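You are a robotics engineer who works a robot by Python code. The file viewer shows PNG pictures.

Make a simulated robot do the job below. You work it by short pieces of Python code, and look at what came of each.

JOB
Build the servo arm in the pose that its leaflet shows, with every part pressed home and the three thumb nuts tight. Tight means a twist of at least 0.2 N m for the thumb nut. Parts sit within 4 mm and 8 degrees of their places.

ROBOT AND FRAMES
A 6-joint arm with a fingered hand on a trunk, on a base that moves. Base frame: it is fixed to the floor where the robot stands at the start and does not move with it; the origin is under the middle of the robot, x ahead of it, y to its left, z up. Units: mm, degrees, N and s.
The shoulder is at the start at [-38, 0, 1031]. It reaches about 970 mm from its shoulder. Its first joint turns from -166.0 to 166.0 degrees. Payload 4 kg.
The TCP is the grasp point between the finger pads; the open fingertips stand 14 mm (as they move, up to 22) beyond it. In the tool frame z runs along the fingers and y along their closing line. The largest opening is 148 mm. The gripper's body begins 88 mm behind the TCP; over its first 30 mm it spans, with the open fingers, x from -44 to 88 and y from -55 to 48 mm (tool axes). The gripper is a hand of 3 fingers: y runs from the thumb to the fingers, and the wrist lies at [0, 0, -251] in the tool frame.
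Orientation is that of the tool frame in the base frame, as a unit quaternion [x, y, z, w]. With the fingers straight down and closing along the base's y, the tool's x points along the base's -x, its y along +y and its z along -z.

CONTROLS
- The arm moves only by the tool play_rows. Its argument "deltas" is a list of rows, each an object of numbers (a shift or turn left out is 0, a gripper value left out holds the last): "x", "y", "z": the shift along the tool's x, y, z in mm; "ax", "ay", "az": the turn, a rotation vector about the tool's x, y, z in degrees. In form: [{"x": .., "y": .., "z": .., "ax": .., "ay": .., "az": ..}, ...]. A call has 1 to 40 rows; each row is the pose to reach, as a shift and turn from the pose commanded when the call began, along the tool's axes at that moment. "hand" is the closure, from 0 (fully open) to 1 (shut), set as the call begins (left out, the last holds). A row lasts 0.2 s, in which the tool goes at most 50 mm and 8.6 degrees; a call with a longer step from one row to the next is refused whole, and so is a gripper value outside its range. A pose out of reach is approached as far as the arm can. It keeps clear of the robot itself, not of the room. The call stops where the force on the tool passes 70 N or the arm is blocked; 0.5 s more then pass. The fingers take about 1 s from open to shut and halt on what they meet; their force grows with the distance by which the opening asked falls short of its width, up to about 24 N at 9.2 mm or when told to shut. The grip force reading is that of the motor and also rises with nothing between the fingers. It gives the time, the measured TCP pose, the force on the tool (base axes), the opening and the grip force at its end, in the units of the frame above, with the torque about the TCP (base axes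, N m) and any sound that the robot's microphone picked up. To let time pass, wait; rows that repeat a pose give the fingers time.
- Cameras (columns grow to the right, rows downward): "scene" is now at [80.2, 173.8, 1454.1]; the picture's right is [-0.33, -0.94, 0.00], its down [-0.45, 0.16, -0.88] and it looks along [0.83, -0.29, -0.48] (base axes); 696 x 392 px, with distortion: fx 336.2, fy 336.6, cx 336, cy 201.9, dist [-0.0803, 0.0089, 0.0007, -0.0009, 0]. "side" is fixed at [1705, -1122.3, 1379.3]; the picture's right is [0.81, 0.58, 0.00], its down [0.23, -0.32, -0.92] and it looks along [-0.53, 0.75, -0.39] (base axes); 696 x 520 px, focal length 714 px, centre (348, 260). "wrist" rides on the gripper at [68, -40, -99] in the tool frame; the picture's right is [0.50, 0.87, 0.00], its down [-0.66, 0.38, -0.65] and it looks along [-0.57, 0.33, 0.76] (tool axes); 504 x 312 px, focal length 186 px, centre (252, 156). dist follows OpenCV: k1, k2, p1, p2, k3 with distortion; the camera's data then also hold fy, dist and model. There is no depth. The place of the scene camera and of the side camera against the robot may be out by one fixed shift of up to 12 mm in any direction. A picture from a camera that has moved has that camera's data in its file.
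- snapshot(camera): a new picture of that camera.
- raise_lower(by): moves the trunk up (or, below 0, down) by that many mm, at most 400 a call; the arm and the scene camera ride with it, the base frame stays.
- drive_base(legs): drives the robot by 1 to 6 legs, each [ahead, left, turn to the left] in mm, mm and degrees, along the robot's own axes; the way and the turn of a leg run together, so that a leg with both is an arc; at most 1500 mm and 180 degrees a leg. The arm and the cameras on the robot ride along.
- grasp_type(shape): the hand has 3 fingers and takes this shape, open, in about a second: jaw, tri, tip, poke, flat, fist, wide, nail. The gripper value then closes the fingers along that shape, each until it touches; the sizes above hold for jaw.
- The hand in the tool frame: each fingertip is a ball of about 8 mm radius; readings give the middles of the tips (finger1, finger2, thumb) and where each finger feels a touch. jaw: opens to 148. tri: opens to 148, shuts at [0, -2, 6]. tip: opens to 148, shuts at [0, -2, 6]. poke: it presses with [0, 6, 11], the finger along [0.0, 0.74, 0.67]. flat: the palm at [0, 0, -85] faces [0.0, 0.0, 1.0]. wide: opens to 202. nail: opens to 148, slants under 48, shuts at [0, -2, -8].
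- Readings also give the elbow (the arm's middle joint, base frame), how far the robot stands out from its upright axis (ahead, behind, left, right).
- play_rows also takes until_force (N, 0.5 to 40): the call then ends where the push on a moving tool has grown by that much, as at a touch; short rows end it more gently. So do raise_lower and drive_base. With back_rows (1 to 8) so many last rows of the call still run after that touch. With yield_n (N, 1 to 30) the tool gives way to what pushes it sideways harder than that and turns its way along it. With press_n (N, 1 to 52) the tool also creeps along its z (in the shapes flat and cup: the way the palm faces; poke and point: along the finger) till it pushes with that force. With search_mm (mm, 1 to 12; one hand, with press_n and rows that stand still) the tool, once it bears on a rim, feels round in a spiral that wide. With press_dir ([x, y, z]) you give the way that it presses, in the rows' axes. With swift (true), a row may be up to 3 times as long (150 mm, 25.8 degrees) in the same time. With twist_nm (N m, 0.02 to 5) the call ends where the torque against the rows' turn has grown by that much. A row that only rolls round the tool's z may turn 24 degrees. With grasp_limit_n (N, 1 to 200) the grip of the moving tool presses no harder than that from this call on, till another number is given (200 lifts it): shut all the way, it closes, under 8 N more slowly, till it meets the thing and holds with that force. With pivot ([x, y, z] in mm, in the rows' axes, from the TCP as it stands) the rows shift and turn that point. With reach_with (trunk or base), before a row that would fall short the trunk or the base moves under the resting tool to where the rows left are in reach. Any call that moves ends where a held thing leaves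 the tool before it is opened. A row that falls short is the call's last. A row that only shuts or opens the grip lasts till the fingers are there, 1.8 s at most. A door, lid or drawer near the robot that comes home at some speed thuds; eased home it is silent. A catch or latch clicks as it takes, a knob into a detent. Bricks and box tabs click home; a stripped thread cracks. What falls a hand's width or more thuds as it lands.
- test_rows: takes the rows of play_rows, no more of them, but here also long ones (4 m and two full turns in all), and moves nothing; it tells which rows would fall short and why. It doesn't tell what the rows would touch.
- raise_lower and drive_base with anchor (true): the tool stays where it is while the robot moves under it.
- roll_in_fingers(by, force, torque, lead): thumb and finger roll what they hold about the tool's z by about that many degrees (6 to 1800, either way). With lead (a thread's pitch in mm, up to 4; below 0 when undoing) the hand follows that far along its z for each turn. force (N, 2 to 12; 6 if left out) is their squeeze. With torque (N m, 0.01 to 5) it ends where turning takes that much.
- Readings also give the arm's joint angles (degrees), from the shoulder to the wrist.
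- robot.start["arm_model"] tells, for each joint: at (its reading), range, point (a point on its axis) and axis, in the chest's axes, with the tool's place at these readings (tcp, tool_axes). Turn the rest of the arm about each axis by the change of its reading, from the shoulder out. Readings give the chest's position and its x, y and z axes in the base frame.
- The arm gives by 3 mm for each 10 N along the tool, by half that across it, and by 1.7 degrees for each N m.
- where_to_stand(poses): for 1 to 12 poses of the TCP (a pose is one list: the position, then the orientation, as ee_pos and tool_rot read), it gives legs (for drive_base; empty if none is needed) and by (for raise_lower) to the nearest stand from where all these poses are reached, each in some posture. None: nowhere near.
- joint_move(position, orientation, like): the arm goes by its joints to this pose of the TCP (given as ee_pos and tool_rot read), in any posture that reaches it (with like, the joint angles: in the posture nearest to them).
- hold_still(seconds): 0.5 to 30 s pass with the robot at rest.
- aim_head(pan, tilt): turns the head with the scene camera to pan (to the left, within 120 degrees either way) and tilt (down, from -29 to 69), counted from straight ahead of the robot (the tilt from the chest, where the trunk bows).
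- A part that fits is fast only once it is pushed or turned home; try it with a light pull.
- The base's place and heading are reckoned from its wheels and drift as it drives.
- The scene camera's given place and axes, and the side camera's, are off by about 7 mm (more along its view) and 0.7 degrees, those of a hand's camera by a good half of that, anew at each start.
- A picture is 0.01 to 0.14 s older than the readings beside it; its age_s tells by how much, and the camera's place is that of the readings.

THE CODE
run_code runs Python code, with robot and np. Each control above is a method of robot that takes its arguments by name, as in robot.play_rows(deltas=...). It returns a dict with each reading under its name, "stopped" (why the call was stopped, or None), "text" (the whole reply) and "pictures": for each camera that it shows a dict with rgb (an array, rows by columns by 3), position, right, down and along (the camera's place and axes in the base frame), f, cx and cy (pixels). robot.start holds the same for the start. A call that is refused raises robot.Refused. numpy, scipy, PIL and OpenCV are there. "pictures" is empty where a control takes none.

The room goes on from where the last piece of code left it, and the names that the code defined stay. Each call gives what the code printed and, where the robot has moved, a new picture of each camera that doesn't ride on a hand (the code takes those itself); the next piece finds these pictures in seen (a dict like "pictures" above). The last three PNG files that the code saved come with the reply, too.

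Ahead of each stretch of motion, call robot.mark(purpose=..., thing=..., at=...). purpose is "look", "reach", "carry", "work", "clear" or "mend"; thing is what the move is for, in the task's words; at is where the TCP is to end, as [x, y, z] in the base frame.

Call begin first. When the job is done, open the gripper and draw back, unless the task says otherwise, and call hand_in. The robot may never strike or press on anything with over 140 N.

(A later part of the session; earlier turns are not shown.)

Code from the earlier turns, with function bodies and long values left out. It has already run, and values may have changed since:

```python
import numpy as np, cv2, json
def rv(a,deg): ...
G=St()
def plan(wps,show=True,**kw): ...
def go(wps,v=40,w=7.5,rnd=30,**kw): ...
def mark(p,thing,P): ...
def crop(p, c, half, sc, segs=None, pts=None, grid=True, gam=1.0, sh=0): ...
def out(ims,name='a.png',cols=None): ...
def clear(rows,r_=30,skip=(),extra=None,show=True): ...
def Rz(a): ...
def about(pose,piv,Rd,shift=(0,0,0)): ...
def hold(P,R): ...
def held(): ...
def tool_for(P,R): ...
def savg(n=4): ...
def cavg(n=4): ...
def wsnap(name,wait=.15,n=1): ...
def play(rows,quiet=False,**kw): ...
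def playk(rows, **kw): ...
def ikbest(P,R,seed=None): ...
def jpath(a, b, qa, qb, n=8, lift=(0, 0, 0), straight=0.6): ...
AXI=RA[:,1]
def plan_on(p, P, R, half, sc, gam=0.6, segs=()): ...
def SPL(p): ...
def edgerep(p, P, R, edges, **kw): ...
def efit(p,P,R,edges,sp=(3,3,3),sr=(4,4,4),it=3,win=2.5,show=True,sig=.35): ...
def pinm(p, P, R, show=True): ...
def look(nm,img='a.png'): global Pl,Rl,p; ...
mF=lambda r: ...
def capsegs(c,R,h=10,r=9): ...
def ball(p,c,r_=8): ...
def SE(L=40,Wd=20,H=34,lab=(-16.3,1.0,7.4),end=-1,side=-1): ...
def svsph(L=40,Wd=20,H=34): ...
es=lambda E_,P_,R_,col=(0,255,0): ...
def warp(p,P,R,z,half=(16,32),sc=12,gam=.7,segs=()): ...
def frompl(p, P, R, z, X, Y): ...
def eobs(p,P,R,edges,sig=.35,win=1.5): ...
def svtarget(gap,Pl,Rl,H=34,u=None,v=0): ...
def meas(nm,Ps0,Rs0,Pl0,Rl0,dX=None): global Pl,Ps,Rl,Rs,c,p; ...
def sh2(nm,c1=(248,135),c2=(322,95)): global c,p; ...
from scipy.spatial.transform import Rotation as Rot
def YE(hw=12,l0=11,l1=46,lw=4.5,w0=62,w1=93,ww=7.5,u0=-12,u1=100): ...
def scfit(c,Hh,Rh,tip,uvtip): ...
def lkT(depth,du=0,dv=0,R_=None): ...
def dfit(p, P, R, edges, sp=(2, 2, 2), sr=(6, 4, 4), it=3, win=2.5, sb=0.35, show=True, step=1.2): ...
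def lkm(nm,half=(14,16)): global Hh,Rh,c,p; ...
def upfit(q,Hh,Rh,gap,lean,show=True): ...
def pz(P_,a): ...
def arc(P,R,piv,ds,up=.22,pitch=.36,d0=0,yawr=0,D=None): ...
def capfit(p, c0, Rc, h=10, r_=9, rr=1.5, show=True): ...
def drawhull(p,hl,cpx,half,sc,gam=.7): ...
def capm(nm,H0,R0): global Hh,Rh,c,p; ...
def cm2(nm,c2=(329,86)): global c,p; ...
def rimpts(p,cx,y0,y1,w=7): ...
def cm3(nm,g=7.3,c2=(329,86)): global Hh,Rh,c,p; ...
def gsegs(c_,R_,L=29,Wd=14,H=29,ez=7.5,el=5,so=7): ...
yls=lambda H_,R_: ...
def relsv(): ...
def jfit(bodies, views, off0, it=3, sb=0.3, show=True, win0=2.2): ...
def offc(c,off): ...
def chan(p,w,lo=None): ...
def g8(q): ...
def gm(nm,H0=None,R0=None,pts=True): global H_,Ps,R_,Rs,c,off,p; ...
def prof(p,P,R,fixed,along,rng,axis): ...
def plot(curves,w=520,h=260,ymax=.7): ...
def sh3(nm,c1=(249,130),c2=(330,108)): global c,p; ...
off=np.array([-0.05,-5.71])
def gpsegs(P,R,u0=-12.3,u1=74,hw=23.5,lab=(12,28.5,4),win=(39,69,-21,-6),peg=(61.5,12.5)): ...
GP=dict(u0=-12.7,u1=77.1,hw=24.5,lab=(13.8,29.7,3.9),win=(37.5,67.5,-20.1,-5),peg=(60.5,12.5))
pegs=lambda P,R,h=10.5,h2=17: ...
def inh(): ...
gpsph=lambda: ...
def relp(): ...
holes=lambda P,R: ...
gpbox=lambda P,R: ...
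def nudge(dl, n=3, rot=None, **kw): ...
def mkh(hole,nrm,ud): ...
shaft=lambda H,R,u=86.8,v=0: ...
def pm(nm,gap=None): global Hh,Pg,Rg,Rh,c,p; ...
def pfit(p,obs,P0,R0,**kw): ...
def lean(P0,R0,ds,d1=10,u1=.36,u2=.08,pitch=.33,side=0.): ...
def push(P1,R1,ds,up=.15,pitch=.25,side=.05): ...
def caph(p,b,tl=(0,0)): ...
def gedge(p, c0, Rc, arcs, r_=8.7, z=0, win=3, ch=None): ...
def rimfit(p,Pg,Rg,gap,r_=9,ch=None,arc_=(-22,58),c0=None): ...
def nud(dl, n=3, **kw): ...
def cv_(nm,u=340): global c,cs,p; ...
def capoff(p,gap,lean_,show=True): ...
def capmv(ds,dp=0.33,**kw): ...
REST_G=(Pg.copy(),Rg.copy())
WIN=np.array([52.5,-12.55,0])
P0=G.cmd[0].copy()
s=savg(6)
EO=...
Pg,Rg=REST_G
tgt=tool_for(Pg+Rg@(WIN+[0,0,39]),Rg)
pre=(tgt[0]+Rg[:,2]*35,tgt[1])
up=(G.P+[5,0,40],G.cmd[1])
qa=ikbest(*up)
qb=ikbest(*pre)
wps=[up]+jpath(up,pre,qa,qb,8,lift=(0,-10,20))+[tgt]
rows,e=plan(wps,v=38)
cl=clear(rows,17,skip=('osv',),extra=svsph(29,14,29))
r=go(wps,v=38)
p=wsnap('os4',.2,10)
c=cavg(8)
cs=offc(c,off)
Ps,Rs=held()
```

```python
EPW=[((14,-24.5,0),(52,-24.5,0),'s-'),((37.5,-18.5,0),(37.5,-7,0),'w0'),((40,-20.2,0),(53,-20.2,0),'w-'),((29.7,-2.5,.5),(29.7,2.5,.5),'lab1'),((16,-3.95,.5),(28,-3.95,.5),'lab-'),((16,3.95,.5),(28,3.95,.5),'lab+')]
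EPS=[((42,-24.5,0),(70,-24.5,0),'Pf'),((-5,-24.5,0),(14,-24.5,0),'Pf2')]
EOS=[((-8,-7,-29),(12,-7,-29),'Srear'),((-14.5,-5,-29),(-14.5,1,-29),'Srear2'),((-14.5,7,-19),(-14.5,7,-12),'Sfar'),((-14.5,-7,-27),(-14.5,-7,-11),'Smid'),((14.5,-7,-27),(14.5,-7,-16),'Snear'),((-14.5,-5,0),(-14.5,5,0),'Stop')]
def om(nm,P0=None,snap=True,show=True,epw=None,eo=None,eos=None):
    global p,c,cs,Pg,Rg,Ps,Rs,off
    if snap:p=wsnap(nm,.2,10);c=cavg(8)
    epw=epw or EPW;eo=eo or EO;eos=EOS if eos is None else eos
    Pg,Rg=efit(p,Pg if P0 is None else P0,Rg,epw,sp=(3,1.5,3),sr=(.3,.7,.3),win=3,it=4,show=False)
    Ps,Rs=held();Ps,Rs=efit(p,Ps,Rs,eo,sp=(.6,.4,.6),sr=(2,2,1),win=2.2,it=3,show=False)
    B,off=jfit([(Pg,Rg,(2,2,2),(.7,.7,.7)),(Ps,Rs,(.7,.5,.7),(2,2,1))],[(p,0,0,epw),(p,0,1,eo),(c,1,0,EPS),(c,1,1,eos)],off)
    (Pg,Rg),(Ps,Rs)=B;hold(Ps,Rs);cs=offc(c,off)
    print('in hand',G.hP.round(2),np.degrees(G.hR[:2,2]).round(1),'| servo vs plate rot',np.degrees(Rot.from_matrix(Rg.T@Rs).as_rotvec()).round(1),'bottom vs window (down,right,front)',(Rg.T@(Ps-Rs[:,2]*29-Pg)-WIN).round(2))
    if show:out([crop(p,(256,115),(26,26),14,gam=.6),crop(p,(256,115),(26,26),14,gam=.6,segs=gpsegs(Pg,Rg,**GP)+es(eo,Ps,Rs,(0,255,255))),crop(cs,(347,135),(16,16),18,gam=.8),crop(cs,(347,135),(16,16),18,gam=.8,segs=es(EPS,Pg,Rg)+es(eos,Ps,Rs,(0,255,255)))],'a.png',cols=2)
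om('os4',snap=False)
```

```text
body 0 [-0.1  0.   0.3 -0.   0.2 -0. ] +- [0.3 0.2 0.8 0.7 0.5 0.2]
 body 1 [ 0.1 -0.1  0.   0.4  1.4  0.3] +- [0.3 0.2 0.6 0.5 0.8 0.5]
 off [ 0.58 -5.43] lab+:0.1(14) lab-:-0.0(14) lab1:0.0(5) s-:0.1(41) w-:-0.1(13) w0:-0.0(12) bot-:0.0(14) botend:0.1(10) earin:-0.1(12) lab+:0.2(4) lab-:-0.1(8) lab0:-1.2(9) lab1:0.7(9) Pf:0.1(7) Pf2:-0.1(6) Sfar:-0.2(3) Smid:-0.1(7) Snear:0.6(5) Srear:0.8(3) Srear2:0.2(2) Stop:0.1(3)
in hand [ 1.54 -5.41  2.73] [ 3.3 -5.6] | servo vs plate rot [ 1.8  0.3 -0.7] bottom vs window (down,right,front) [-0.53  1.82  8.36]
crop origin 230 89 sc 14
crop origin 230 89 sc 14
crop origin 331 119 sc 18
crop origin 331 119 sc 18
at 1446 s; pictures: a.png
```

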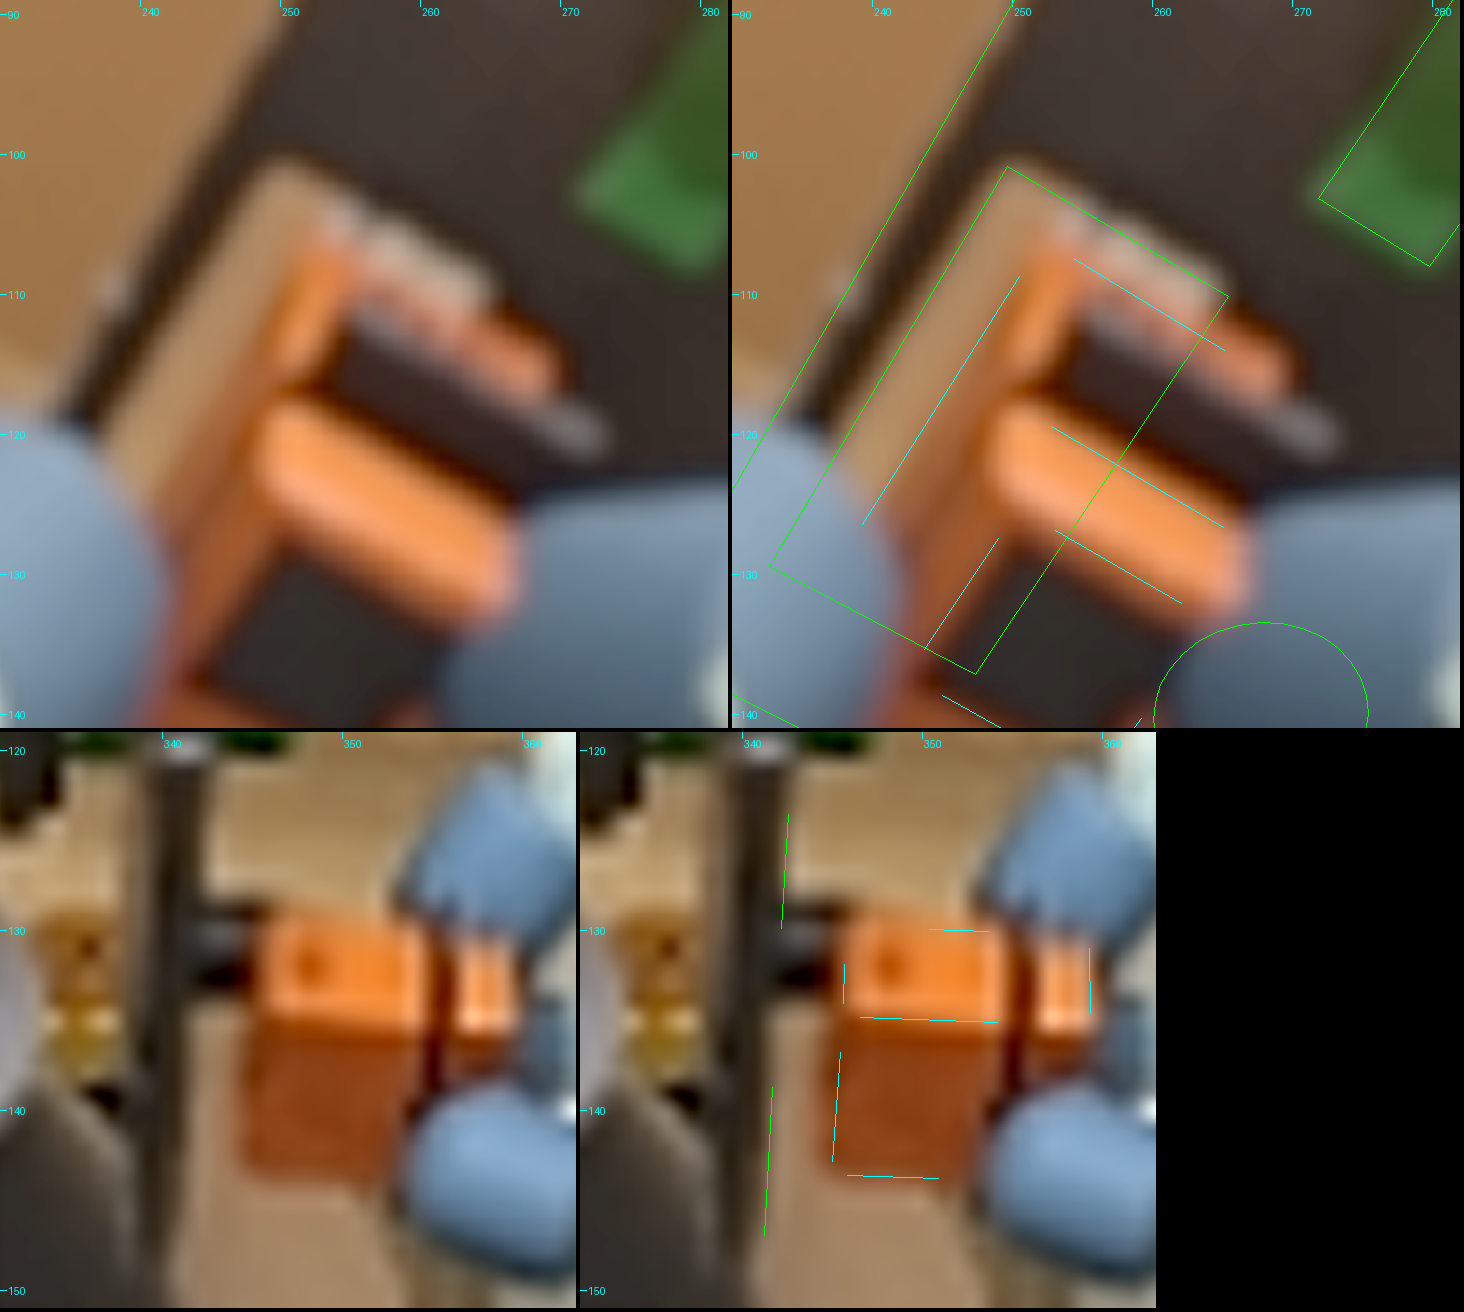

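```python
def osm(ds,rot=(0,0,0),dp=0,**kw):
    # ds: shifts in plate axes (down,right,front); rot about the servo's base
    P0,R0=G.cmd;Ps_,Rs_=held();piv=Ps_-Rs_[:,2]*29+(P0-G.P);n=len(ds);Q=REST_G[1]
    return playk([about((P0,R0),piv,rv([1,0,0],dp*d[2])@Rot.from_rotvec(np.radians(Q@np.array(rot,float))*min(1,(i+1)/max(1,n-1))).as_matrix(),Q@np.array(d,float)) for i,d in enumerate(ds)],**kw)
r=osm([[0,-1,-1.5],[0.1,-2,-3.5],[0.1,-2,-5]],rot=(-1.6,-.3,.7))
om('os5')
```

```text
t=1446.9 P=[ 550.1 -805.5  989.6] err=[-1.9 -1.  -0.1] [ 0.4  0.2 -0.2] F=[-0.2 -0.1 -0.1] Tq=[0.06 0.03 0.01] open=19.0 gf=6.9 q=[  8.  68.  76.  81. 102. -62.] | touch: [[10.1, 3.0, 3.4], [-9.4, 3.5, 4.5], [-0.5, -11.3, 6.0]]
 body 0 [-0.3 -0.2  0.8 -0.4 -0.   0.1] +- [0.3 0.2 0.8 0.8 0.5 0.2]
 body 1 [-0.3  0.1 -0.1 -0.3 -1.1  0. ] +- [0.3 0.2 0.6 0.5 0.8 0.4]
 off [-0.32 -6.03] lab+:0.1(14) lab-:-0.1(14) lab1:0.0(6) s-:0.0(42) w-:-0.0(12) w0:-0.1(12) bot-:-0.1(16) botend:-0.2(11) earin:0.2(12) lab+:0.1(4) lab-:-0.0(8) lab0:-1.3(8) lab1:0.8(9) Pf:0.0(7) Pf2:-0.1(5) Sfar:-0.1(3) Smid:-0.1(7) Snear:0.2(5) Srear:-0.5(4) Srear2:-0.1(2) Stop:-0.3(4)
in hand [ 1.76 -5.51  2.61] [ 0.7 -3.3] | servo vs plate rot [-1.5  2.9  0.1] bottom vs window (down,right,front) [-1.61 -1.23  3.05]
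crop origin 230 89 sc 14
crop origin 230 89 sc 14
crop origin 331 119 sc 18
crop origin 331 119 sc 18
at 1447 s; pictures: scene, side, a.png
```

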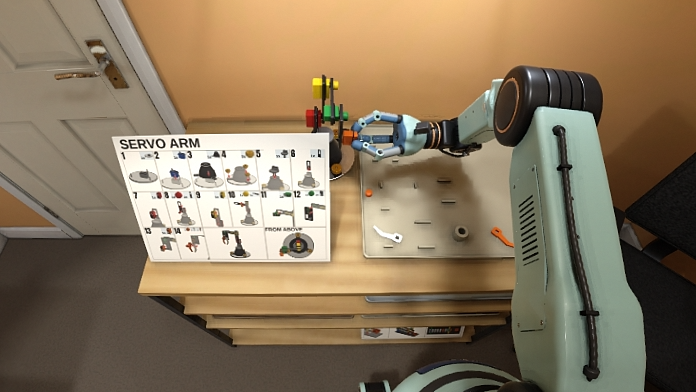

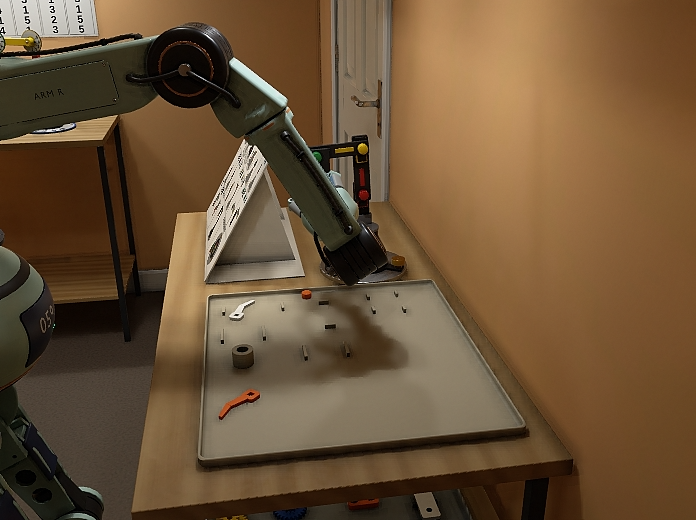

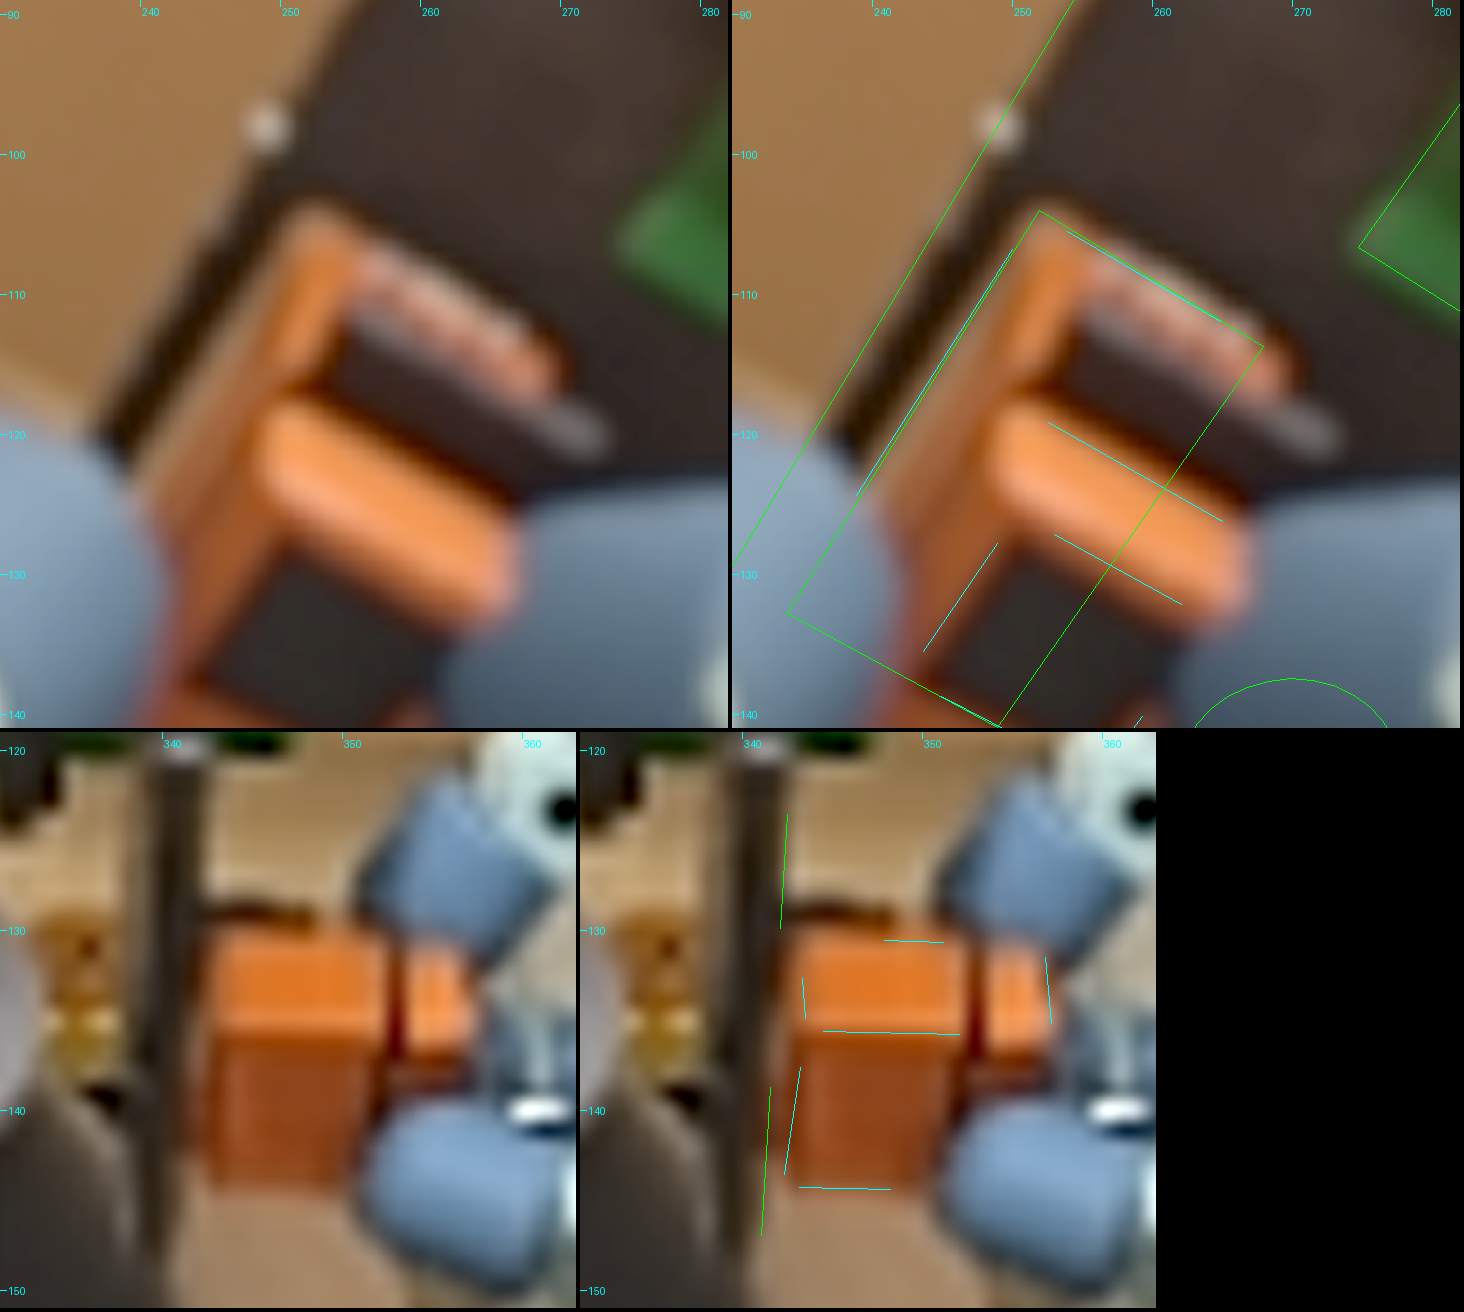

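```python
mkh([1.54,-5.41,2.73],[3.3,-5.6],180.0);G.hR=rv([0,0,1],.3)@G.hR;HS=(G.hP.copy(),G.hR.copy())
def om2(nm=None,P0=None):
    global p,c,cs,Pg,Rg,Ps,Rs
    if nm:p=wsnap(nm,.2,10);c=cavg(8)
    cs=offc(c,off)
    Pg,Rg=efit(p,Pg if P0 is None else P0,Rg,[e for e in EPW if e[2][0]!='w'],sp=(3,1,3),sr=(.2,.5,.2),win=3,it=4,show=False);Ps,Rs=held()
    print('plate',Pg.round(1),'| servo vs plate rot',np.degrees(Rot.from_matrix(Rg.T@Rs).as_rotvec()).round(1),'bottom vs window (down,right,front)',(Rg.T@(Ps-Rs[:,2]*29-Pg)-WIN).round(2))
    Rv=Rg@np.diag([-1,-1,1.])
    out([plan_on(p,Pg+Rg@(WIN+[-8,0,0]),Rv,(14,14),22,.6),plan_on(p,Pg+Rg@(WIN+[-8,0,0]),Rv,(14,14),22,.6,segs=[gpsegs(Pg,Rg,**GP)[3],(gsegs(Ps,Rs)[1],(0,255,255))]),crop(cs,(344,132),(18,18),16,gam=.8)],'a.png',cols=2)
off=np.array([0.2,-5.6]);om2()
```

```text
plate [ 555.3 -772.4 1044.7] | servo vs plate rot [0.8 0.3 0.1] bottom vs window (down,right,front) [-0.21 -0.05  3.25]
crop origin 326 114 sc 16
at 1447 s; pictures: a.png
```

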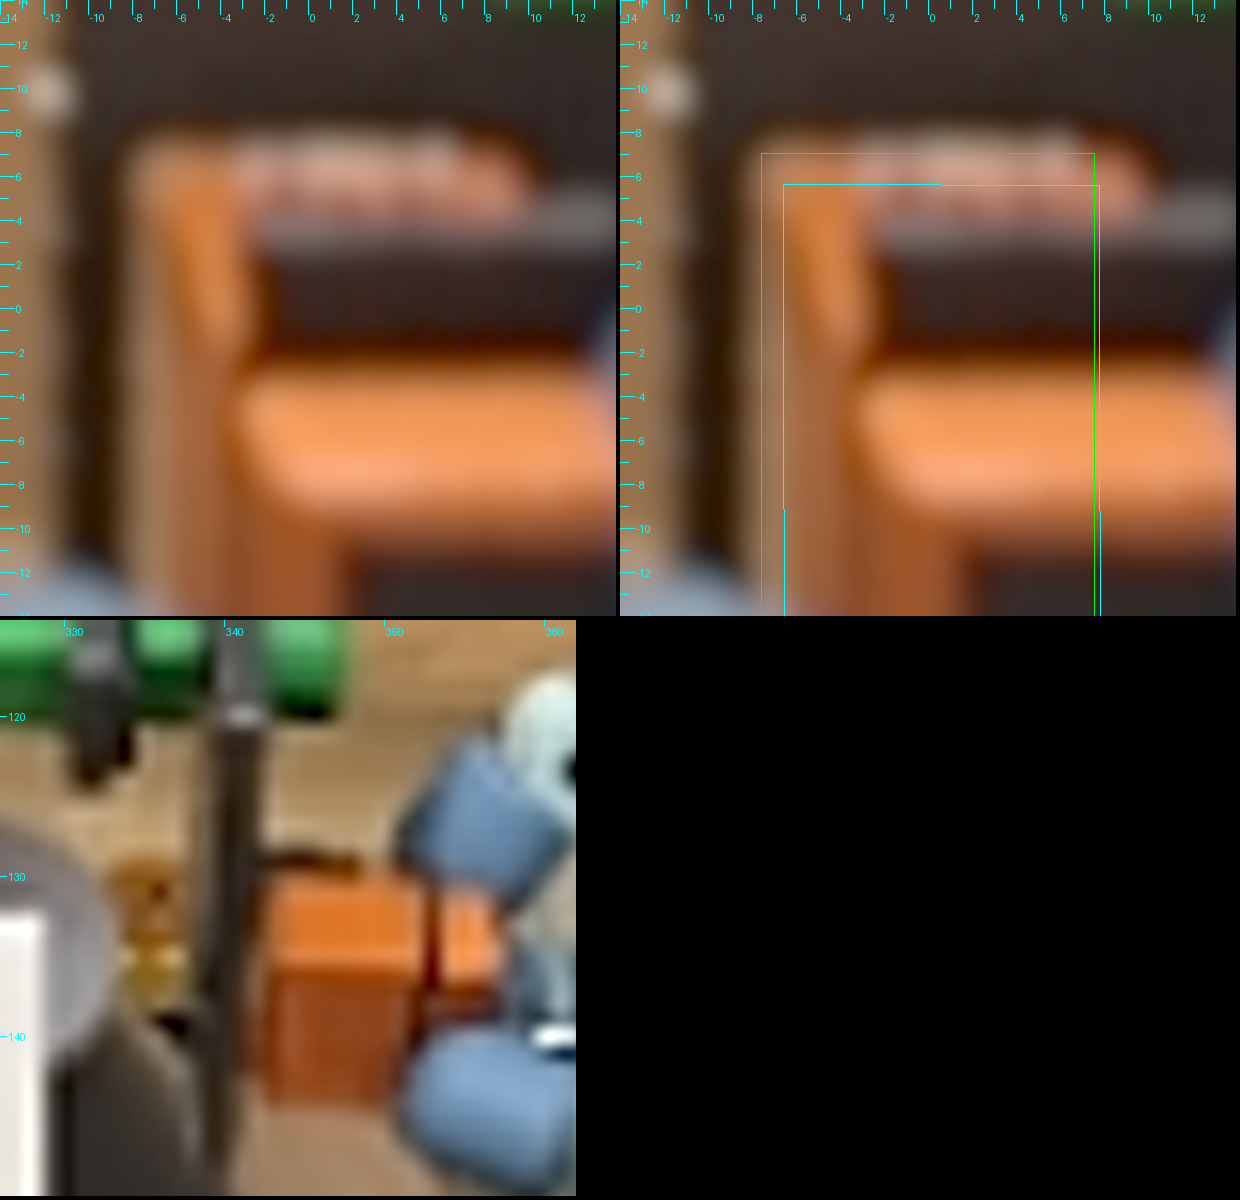

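```python
r=osm([[-.15,-.2,-.9*k] for k in range(1,9)]);print(r.get('touch'))
om2('os6')
```

```text
t=1448.7 P=[ 550.5 -799.2  989.7] err=[-1.3 -1.9 -0.3] [ 0.4  0.2 -0.1] F=[-0.4 -0.9 -1.2] Tq=[-0.   -0.01  0.02] open=18.7 gf=7.7 q=[  8.  67.  77.  81. 102. -62.] | touch: [[10.0, 2.7, 3.5], [-8.0, 3.6, 5.3], [0.5, -11.8, 5.8]]
[[10.0, 2.7, 3.5], [-8.0, 3.6, 5.3], [0.5, -11.8, 5.8]]
plate [ 555.9 -771.1 1045.5] | servo vs plate rot [0.7 0.3 0.2] bottom vs window (down,right,front) [ 0.56 -0.14 -1.65]
crop origin 326 114 sc 16
at 1449 s; pictures: scene, side, a.png
```

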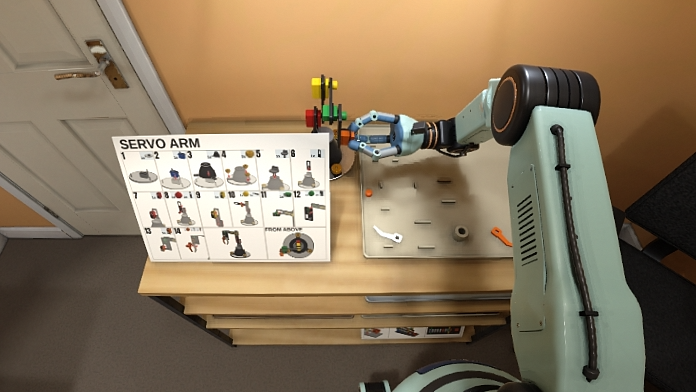

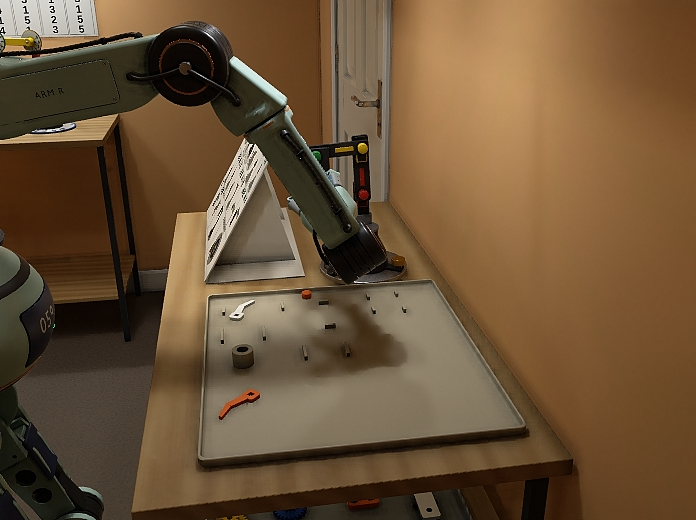

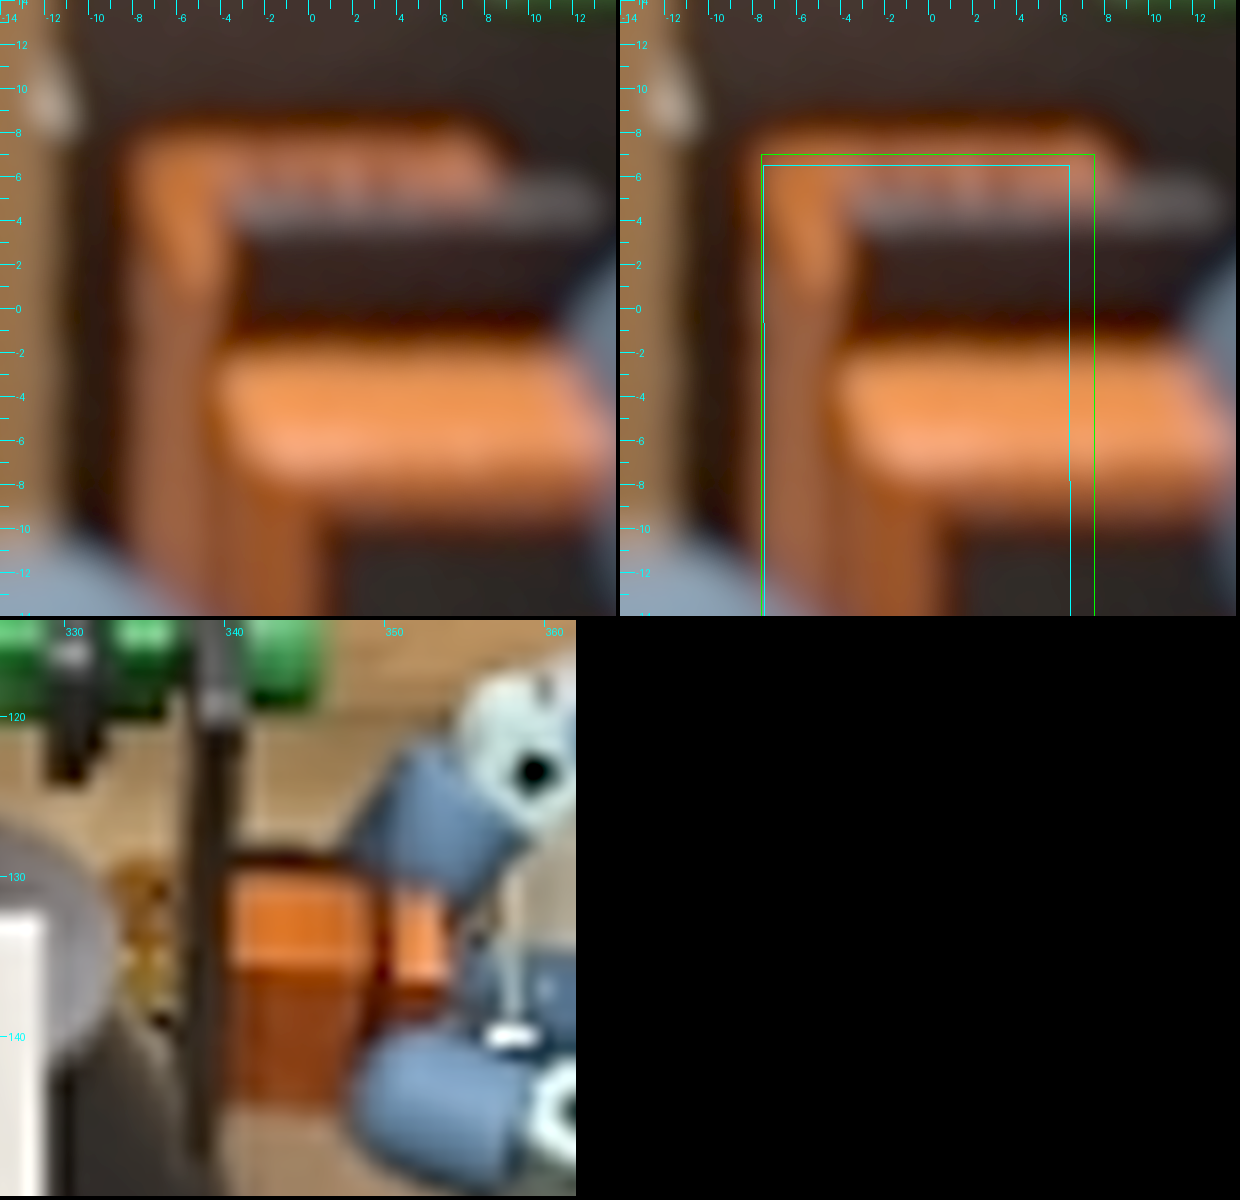

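```python
r=osm([[-.6,0,-.6],[-1.0,0,-1.6],[-1.4,0,-2.6],[-1.7,0,-3.6],[-1.9,0,-4.8],[-2.0,0,-6],[-2.0,0,-7],[-2.0,0,-7],[-2.0,0,-7]],dp=.3);print(mF(r))
om2('os7',Pg+AXI*4+[0,0,1.3])
```

```text
t=1450.6 P=[ 550.4 -792.   993.2] err=[-1.4 -1.5 -0.1] [ 0.4  0.2 -0.2] F=[ 0.8 -0.1 -0.2] Tq=[-0.01  0.   -0.01] open=19.1 gf=7.0 q=[  7.  66.  78.  81.  99. -62.] | mean force: [0.11, -0.38, 0.17] | touch: [[10.4, 2.8, 3.8], [-8.9, 4.2, 5.5], [1.0, -12.0, 5.2]]
[-0.19 -0.35  0.17]
plate [ 556.  -766.2 1047.8] | servo vs plate rot [ 0.7 -1.8  0.5] bottom vs window (down,right,front) [ 0.61 -0.06 -4.14]
crop origin 326 114 sc 16
at 1451 s; pictures: scene, side, a.png
```

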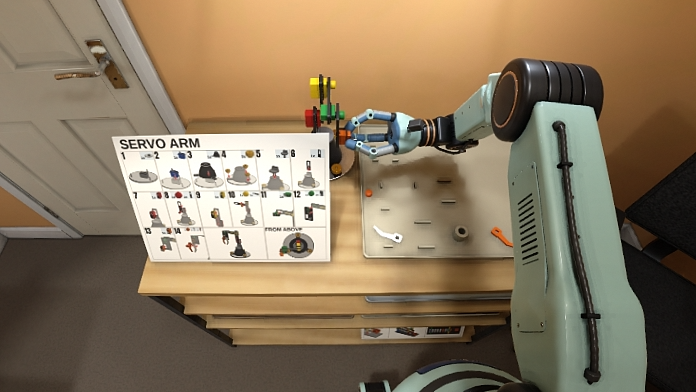

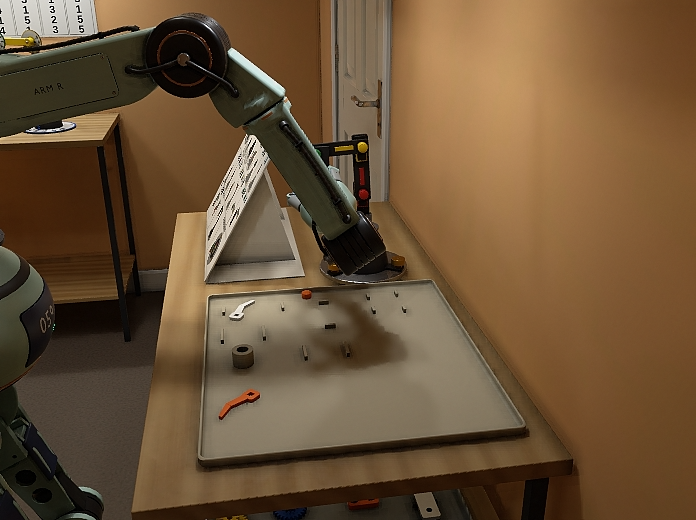

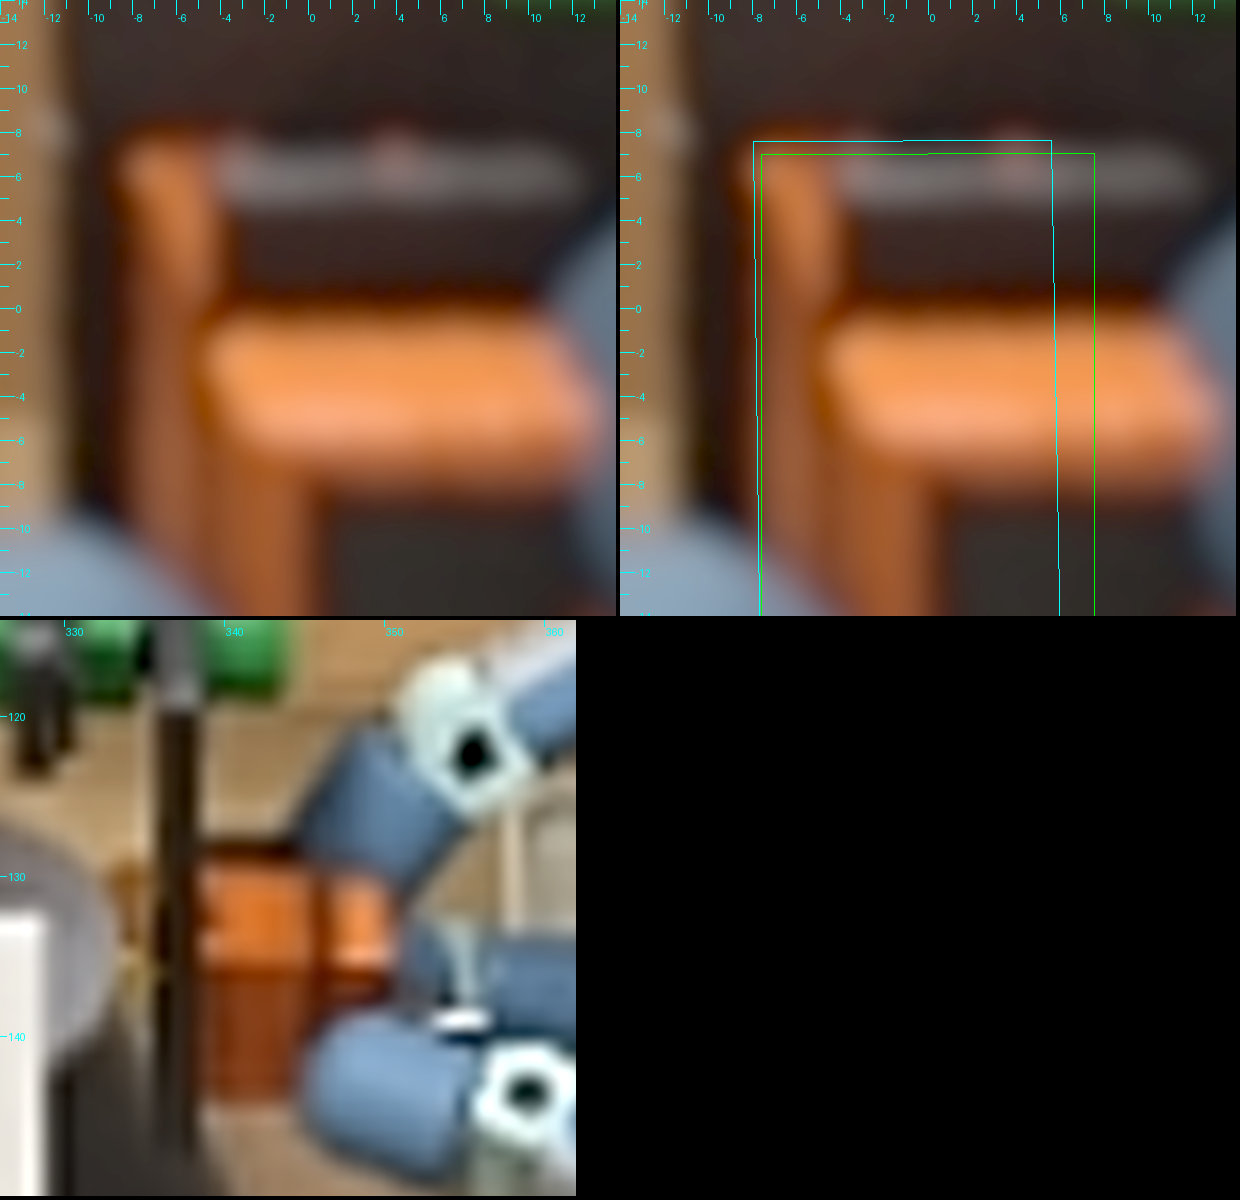

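```python
r=osm([[-.1,0,-1.2],[-.15,0,-2.4],[-.2,0,-3.6],[-.25,0,-4.8],[-.3,0,-6],[-.35,0,-7],[-.35,0,-7],[-.35,0,-7]],dp=.05);print(mF(r))
Rg=rv([1,0,0],-2.5)@Rg
om2('os8',Pg+AXI*1.5)
```

```text
t=1452.3 P=[ 548.8 -786.3  993.2] err=[-3.1 -2.9 -0.8] [ 0.3  0.2 -0.4] F=[-0.2 -2.5  0.6] Tq=[-0.03 -0.03 -0.06] open=19.1 gf=6.6 q=[  6.  65.  78.  81.  99. -62.] | mean force: [1.55, -2.29, 0.48] | touch: [[10.1, 3.0, 3.8], [-8.4, 7.0, 5.3], [0.1, -13.0, 4.4]]
[-0.54 -2.71  0.48]
plate [ 554.6 -760.4 1048.2] | servo vs plate rot [1.  0.3 0.5] bottom vs window (down,right,front) [ 1.05 -0.22 -6.39]
crop origin 326 114 sc 16
at 1452 s; pictures: scene, side, a.png
```

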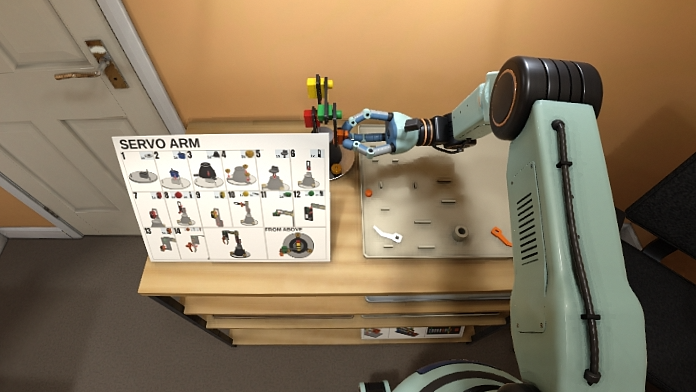

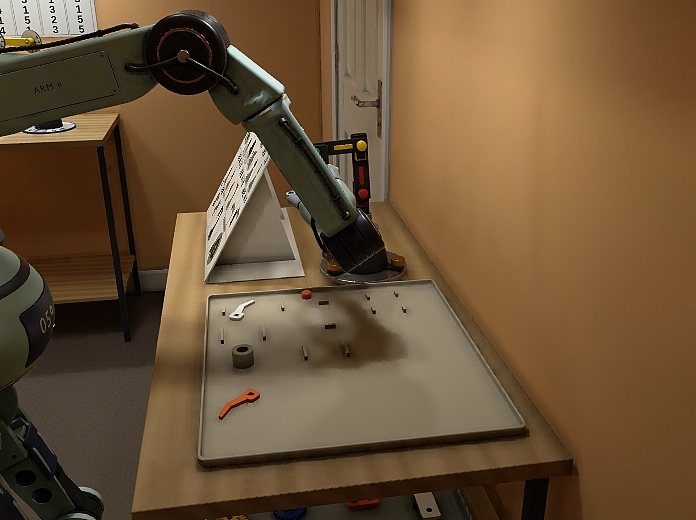

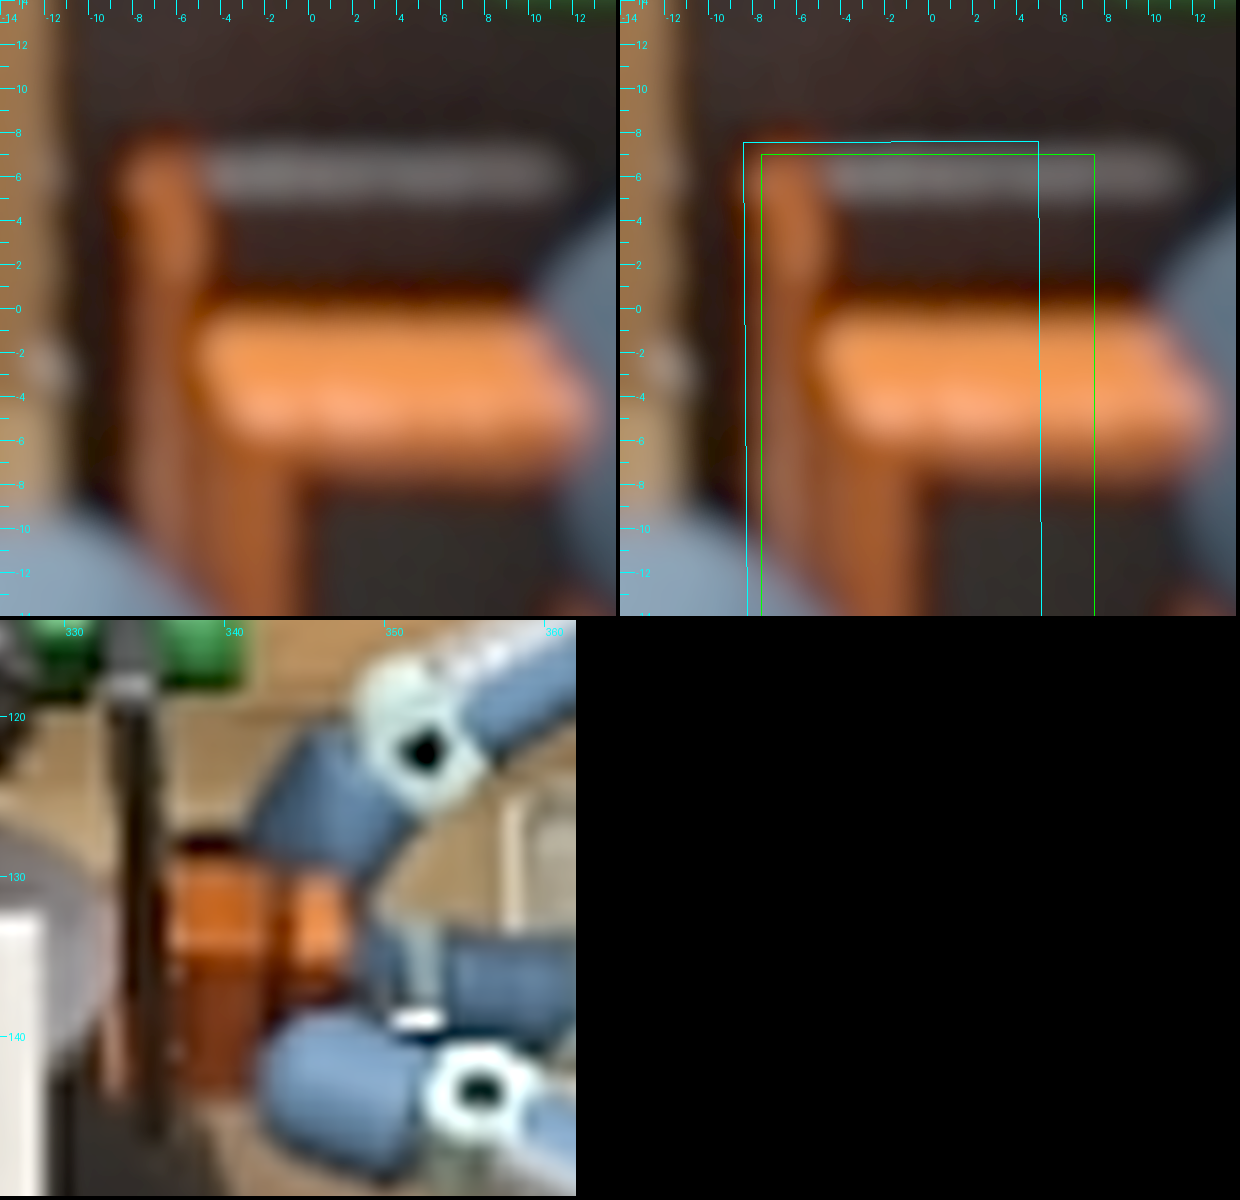

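```python
SP=np.array([590,-985,833.6]);mark('mend','orange servo',SP+[0,0,3])
r=osm([[.1,0,2],[.25,0,4.5],[.35,0,7]],dp=.05)
r=osm([[.2,0,1.5],[.6,0,3],[1.2,0,4.7],[1.8,0,6.4],[2.1,0,8],[2.2,0,10],[2.2,0,13],[2.2,0,18],[2.2,0,26]],dp=.08);print(r['fingertips'],r.get('touch'))
p=wsnap('os9',.1,8)
G.hP,G.hR=HS[0].copy(),HS[1].copy();Ps,Rs=held();Ps,Rs=efit(p,Ps,Rs,EO,sp=(.8,.5,.8),sr=(3,3,1),win=2.2,it=3);hold(Ps,Rs);print(G.hP.round(2),np.degrees(G.hR[:2,2]).round(1))
out([crop(p,(250,135),(30,36),12,gam=.7,segs=gsegs(Ps,Rs)[:2]+es(EO,Ps,Rs,(0,255,255)))],'a.png')
for yw in (90,110,130,150,180):
    t_=tool_for(SP+[0,0,25],Rz(yw+180));print(yw,ikbest(*t_).round())
```

```text
t=1453.2 P=[ 551.7 -791.5  993.7] err=[-0.1 -1.1  0.4] [-0.1  0.1 -0.2] F=[ 0.4  0.4 -0.4] Tq=[-0.01  0.01  0.02] open=19.0 gf=6.7 q=[  7.  65.  78.  81.  99. -61.] | touch: [[10.2, 2.7, 4.4], [-9.2, 3.4, 5.6], [0.0, -12.3, 5.9]]
t=1455.4 P=[ 548.8 -818.1  989.5] err=[-2.9 -1.8  0.1] [0.  0.2 0.1] F=[ 0.4 -0.5 -0.2] Tq=[-0.02 -0.02  0.02] open=19.1 gf=6.9 q=[  9.  68.  76.  80. 102. -61.] | touch: [[10.0, 2.3, 4.2], [-8.9, 2.9, 6.2], [-0.2, -12.3, 6.5]]
[[9.8, 8.4, 2.5], [-9.4, 7.9, 3.6], [-0.2, -18.2, 5.5]] [[10.0, 2.3, 4.2], [-8.9, 2.9, 6.2], [-0.2, -12.3, 6.5]]
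efit P [ 542.79 -816.19  991.15] d [-0.26 -0.2   0.2  -2.53  1.25 -0.22] +- [0.21 0.52 0.23 0.48 1.16 0.59] rms 0.54 26
[ 1.77 -5.67  2.57] [ 5.8 -5.6]
crop origin 220 99 sc 12
90 [  4.  56.   0.  72.   7.  54. -11.]
110 [  3.  57.   0.  70.   4.  56. -28.]
130 [  1.  57.   0.  69.   0.  57. -44.]
150 [  0.  57.   0.  70.  -3.  56. -61.]
180 [ -1.  55.   0.  74.  -7.  52. -86.]
at 1455 s; pictures: scene, side, a.png
```

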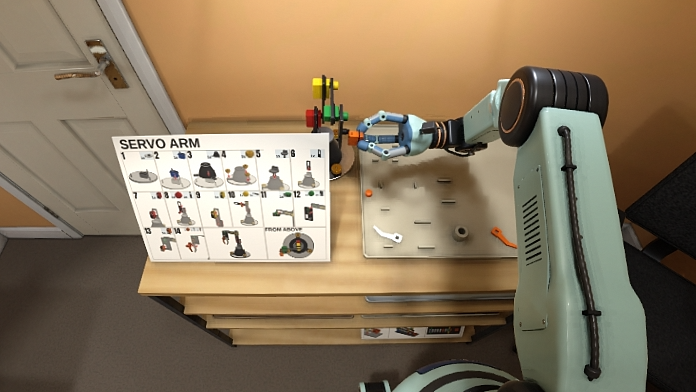

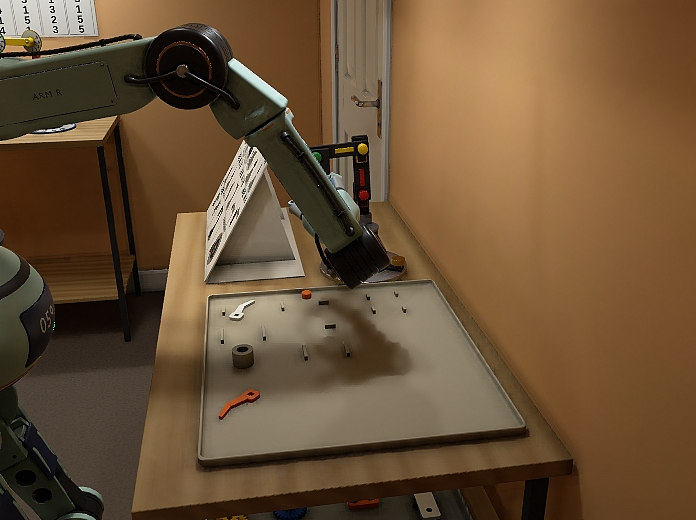

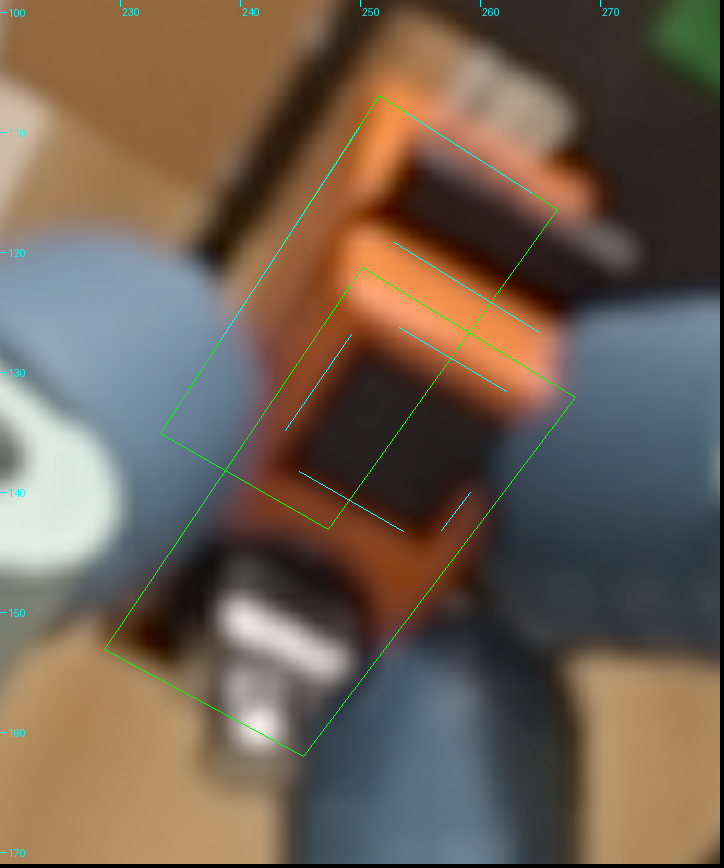

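```python
G.hP,G.hR=HS[0].copy(),HS[1].copy()
SP=np.array([598,-995,833.6]);RS=Rz(150+180)
tgt=tool_for(SP+[0,0,7],RS);pre=tool_for(SP+[0,0,45],RS);qb=ikbest(*pre)
back=(G.cmd[0]-AXI*25,G.cmd[1])
wps=[back]+jpath(back,pre,G.q,qb,8,lift=(0,-10,10))+[tgt]
rows,e=plan(wps,v=38);cl=clear(rows,17,skip=('osv',),extra=svsph(29,14,29))
r=go(wps,v=38)
P0,R0=G.cmd
r=play([(P0+[0,0,-d],R0) for d in (2,4,6,7.5,9,10.5)],until_force=2.3);print(r['fingertips'],r.get('touch'))
p=wsnap('os10',.1,6);s=savg(4);Ps,Rs=held();print(Ps.round(1))
out([crop(p,(250,135),(30,36),10,gam=.7),crop(s,Ps,(32,28),12,gam=.7)],'a.png')
```

```text
n 17 maxerr 0.01 qmin [  1.  55.  59.  -4.  52. -61.] qmax [ 12.  68.  74.  79. 103. -55.] end [  1.  58.  70.  -4.  52. -59.] maxstep [1. 2. 3. 6. 6. 2.]
n 17 maxerr 0.01 qmin [  1.  55.  59.  -4.  52. -61.] qmax [ 12.  68.  74.  79. 103. -55.] end [  1.  58.  70.  -4.  52. -59.] maxstep [1. 2. 3. 6. 6. 2.]
{'table': (10.6, 16, 41), 'peg': (22.3, 0, 43), 'yl': (59.9, 0, 39), 'gsv': (41.9, 0, 39), 'gpl': (34.2, 0, 43), 'gcap': (40.5, 0, 39)}
t=1459.2 P=[ 602.  -994.   840.6] err=[-0.2 -3.1 -2.1] [ 0.3 -0.   0.1] F=[-0.1  0.7 -0.6] Tq=[-0.01 -0.02 -0.01] open=19.4 gf=6.8 q=[  1.  58.  70.  -4.  52. -60.] | touch: [[10.0, 2.1, 3.9], [-8.0, 1.9, 5.8], [0.4, -13.6, 4.7]]
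t=1460.8 P=[ 599.7 -991.5  835.2] err=[0. 0. 0.] [0. 0. 0.] F=[ 0.1 -0.4  0.5] Tq=[-0.01  0.01 -0.02] open=19.7 gf=6.4 q=[  1.  59.  70.  -4.  52. -60.] | touch: [[10.3, 2.4, 3.5], [-7.5, 1.8, 5.5], [0.1, -12.8, 4.4]] | stopped in row 5: the force on the tool changed by as much as was asked; the commanded pose now lies on the row's line, as far along as the tool got
[[9.9, 9.3, 3.1], [-7.6, 8.3, 2.7], [-0.2, -18.2, 5.5]] [[10.3, 2.4, 3.5], [-7.5, 1.8, 5.5], [0.1, -12.8, 4.4]]
[ 595.5 -995.6  833.1]
crop origin 220 99 sc 10
crop origin 329 288 sc 12
at 1461 s; pictures: scene, side, a.png
```

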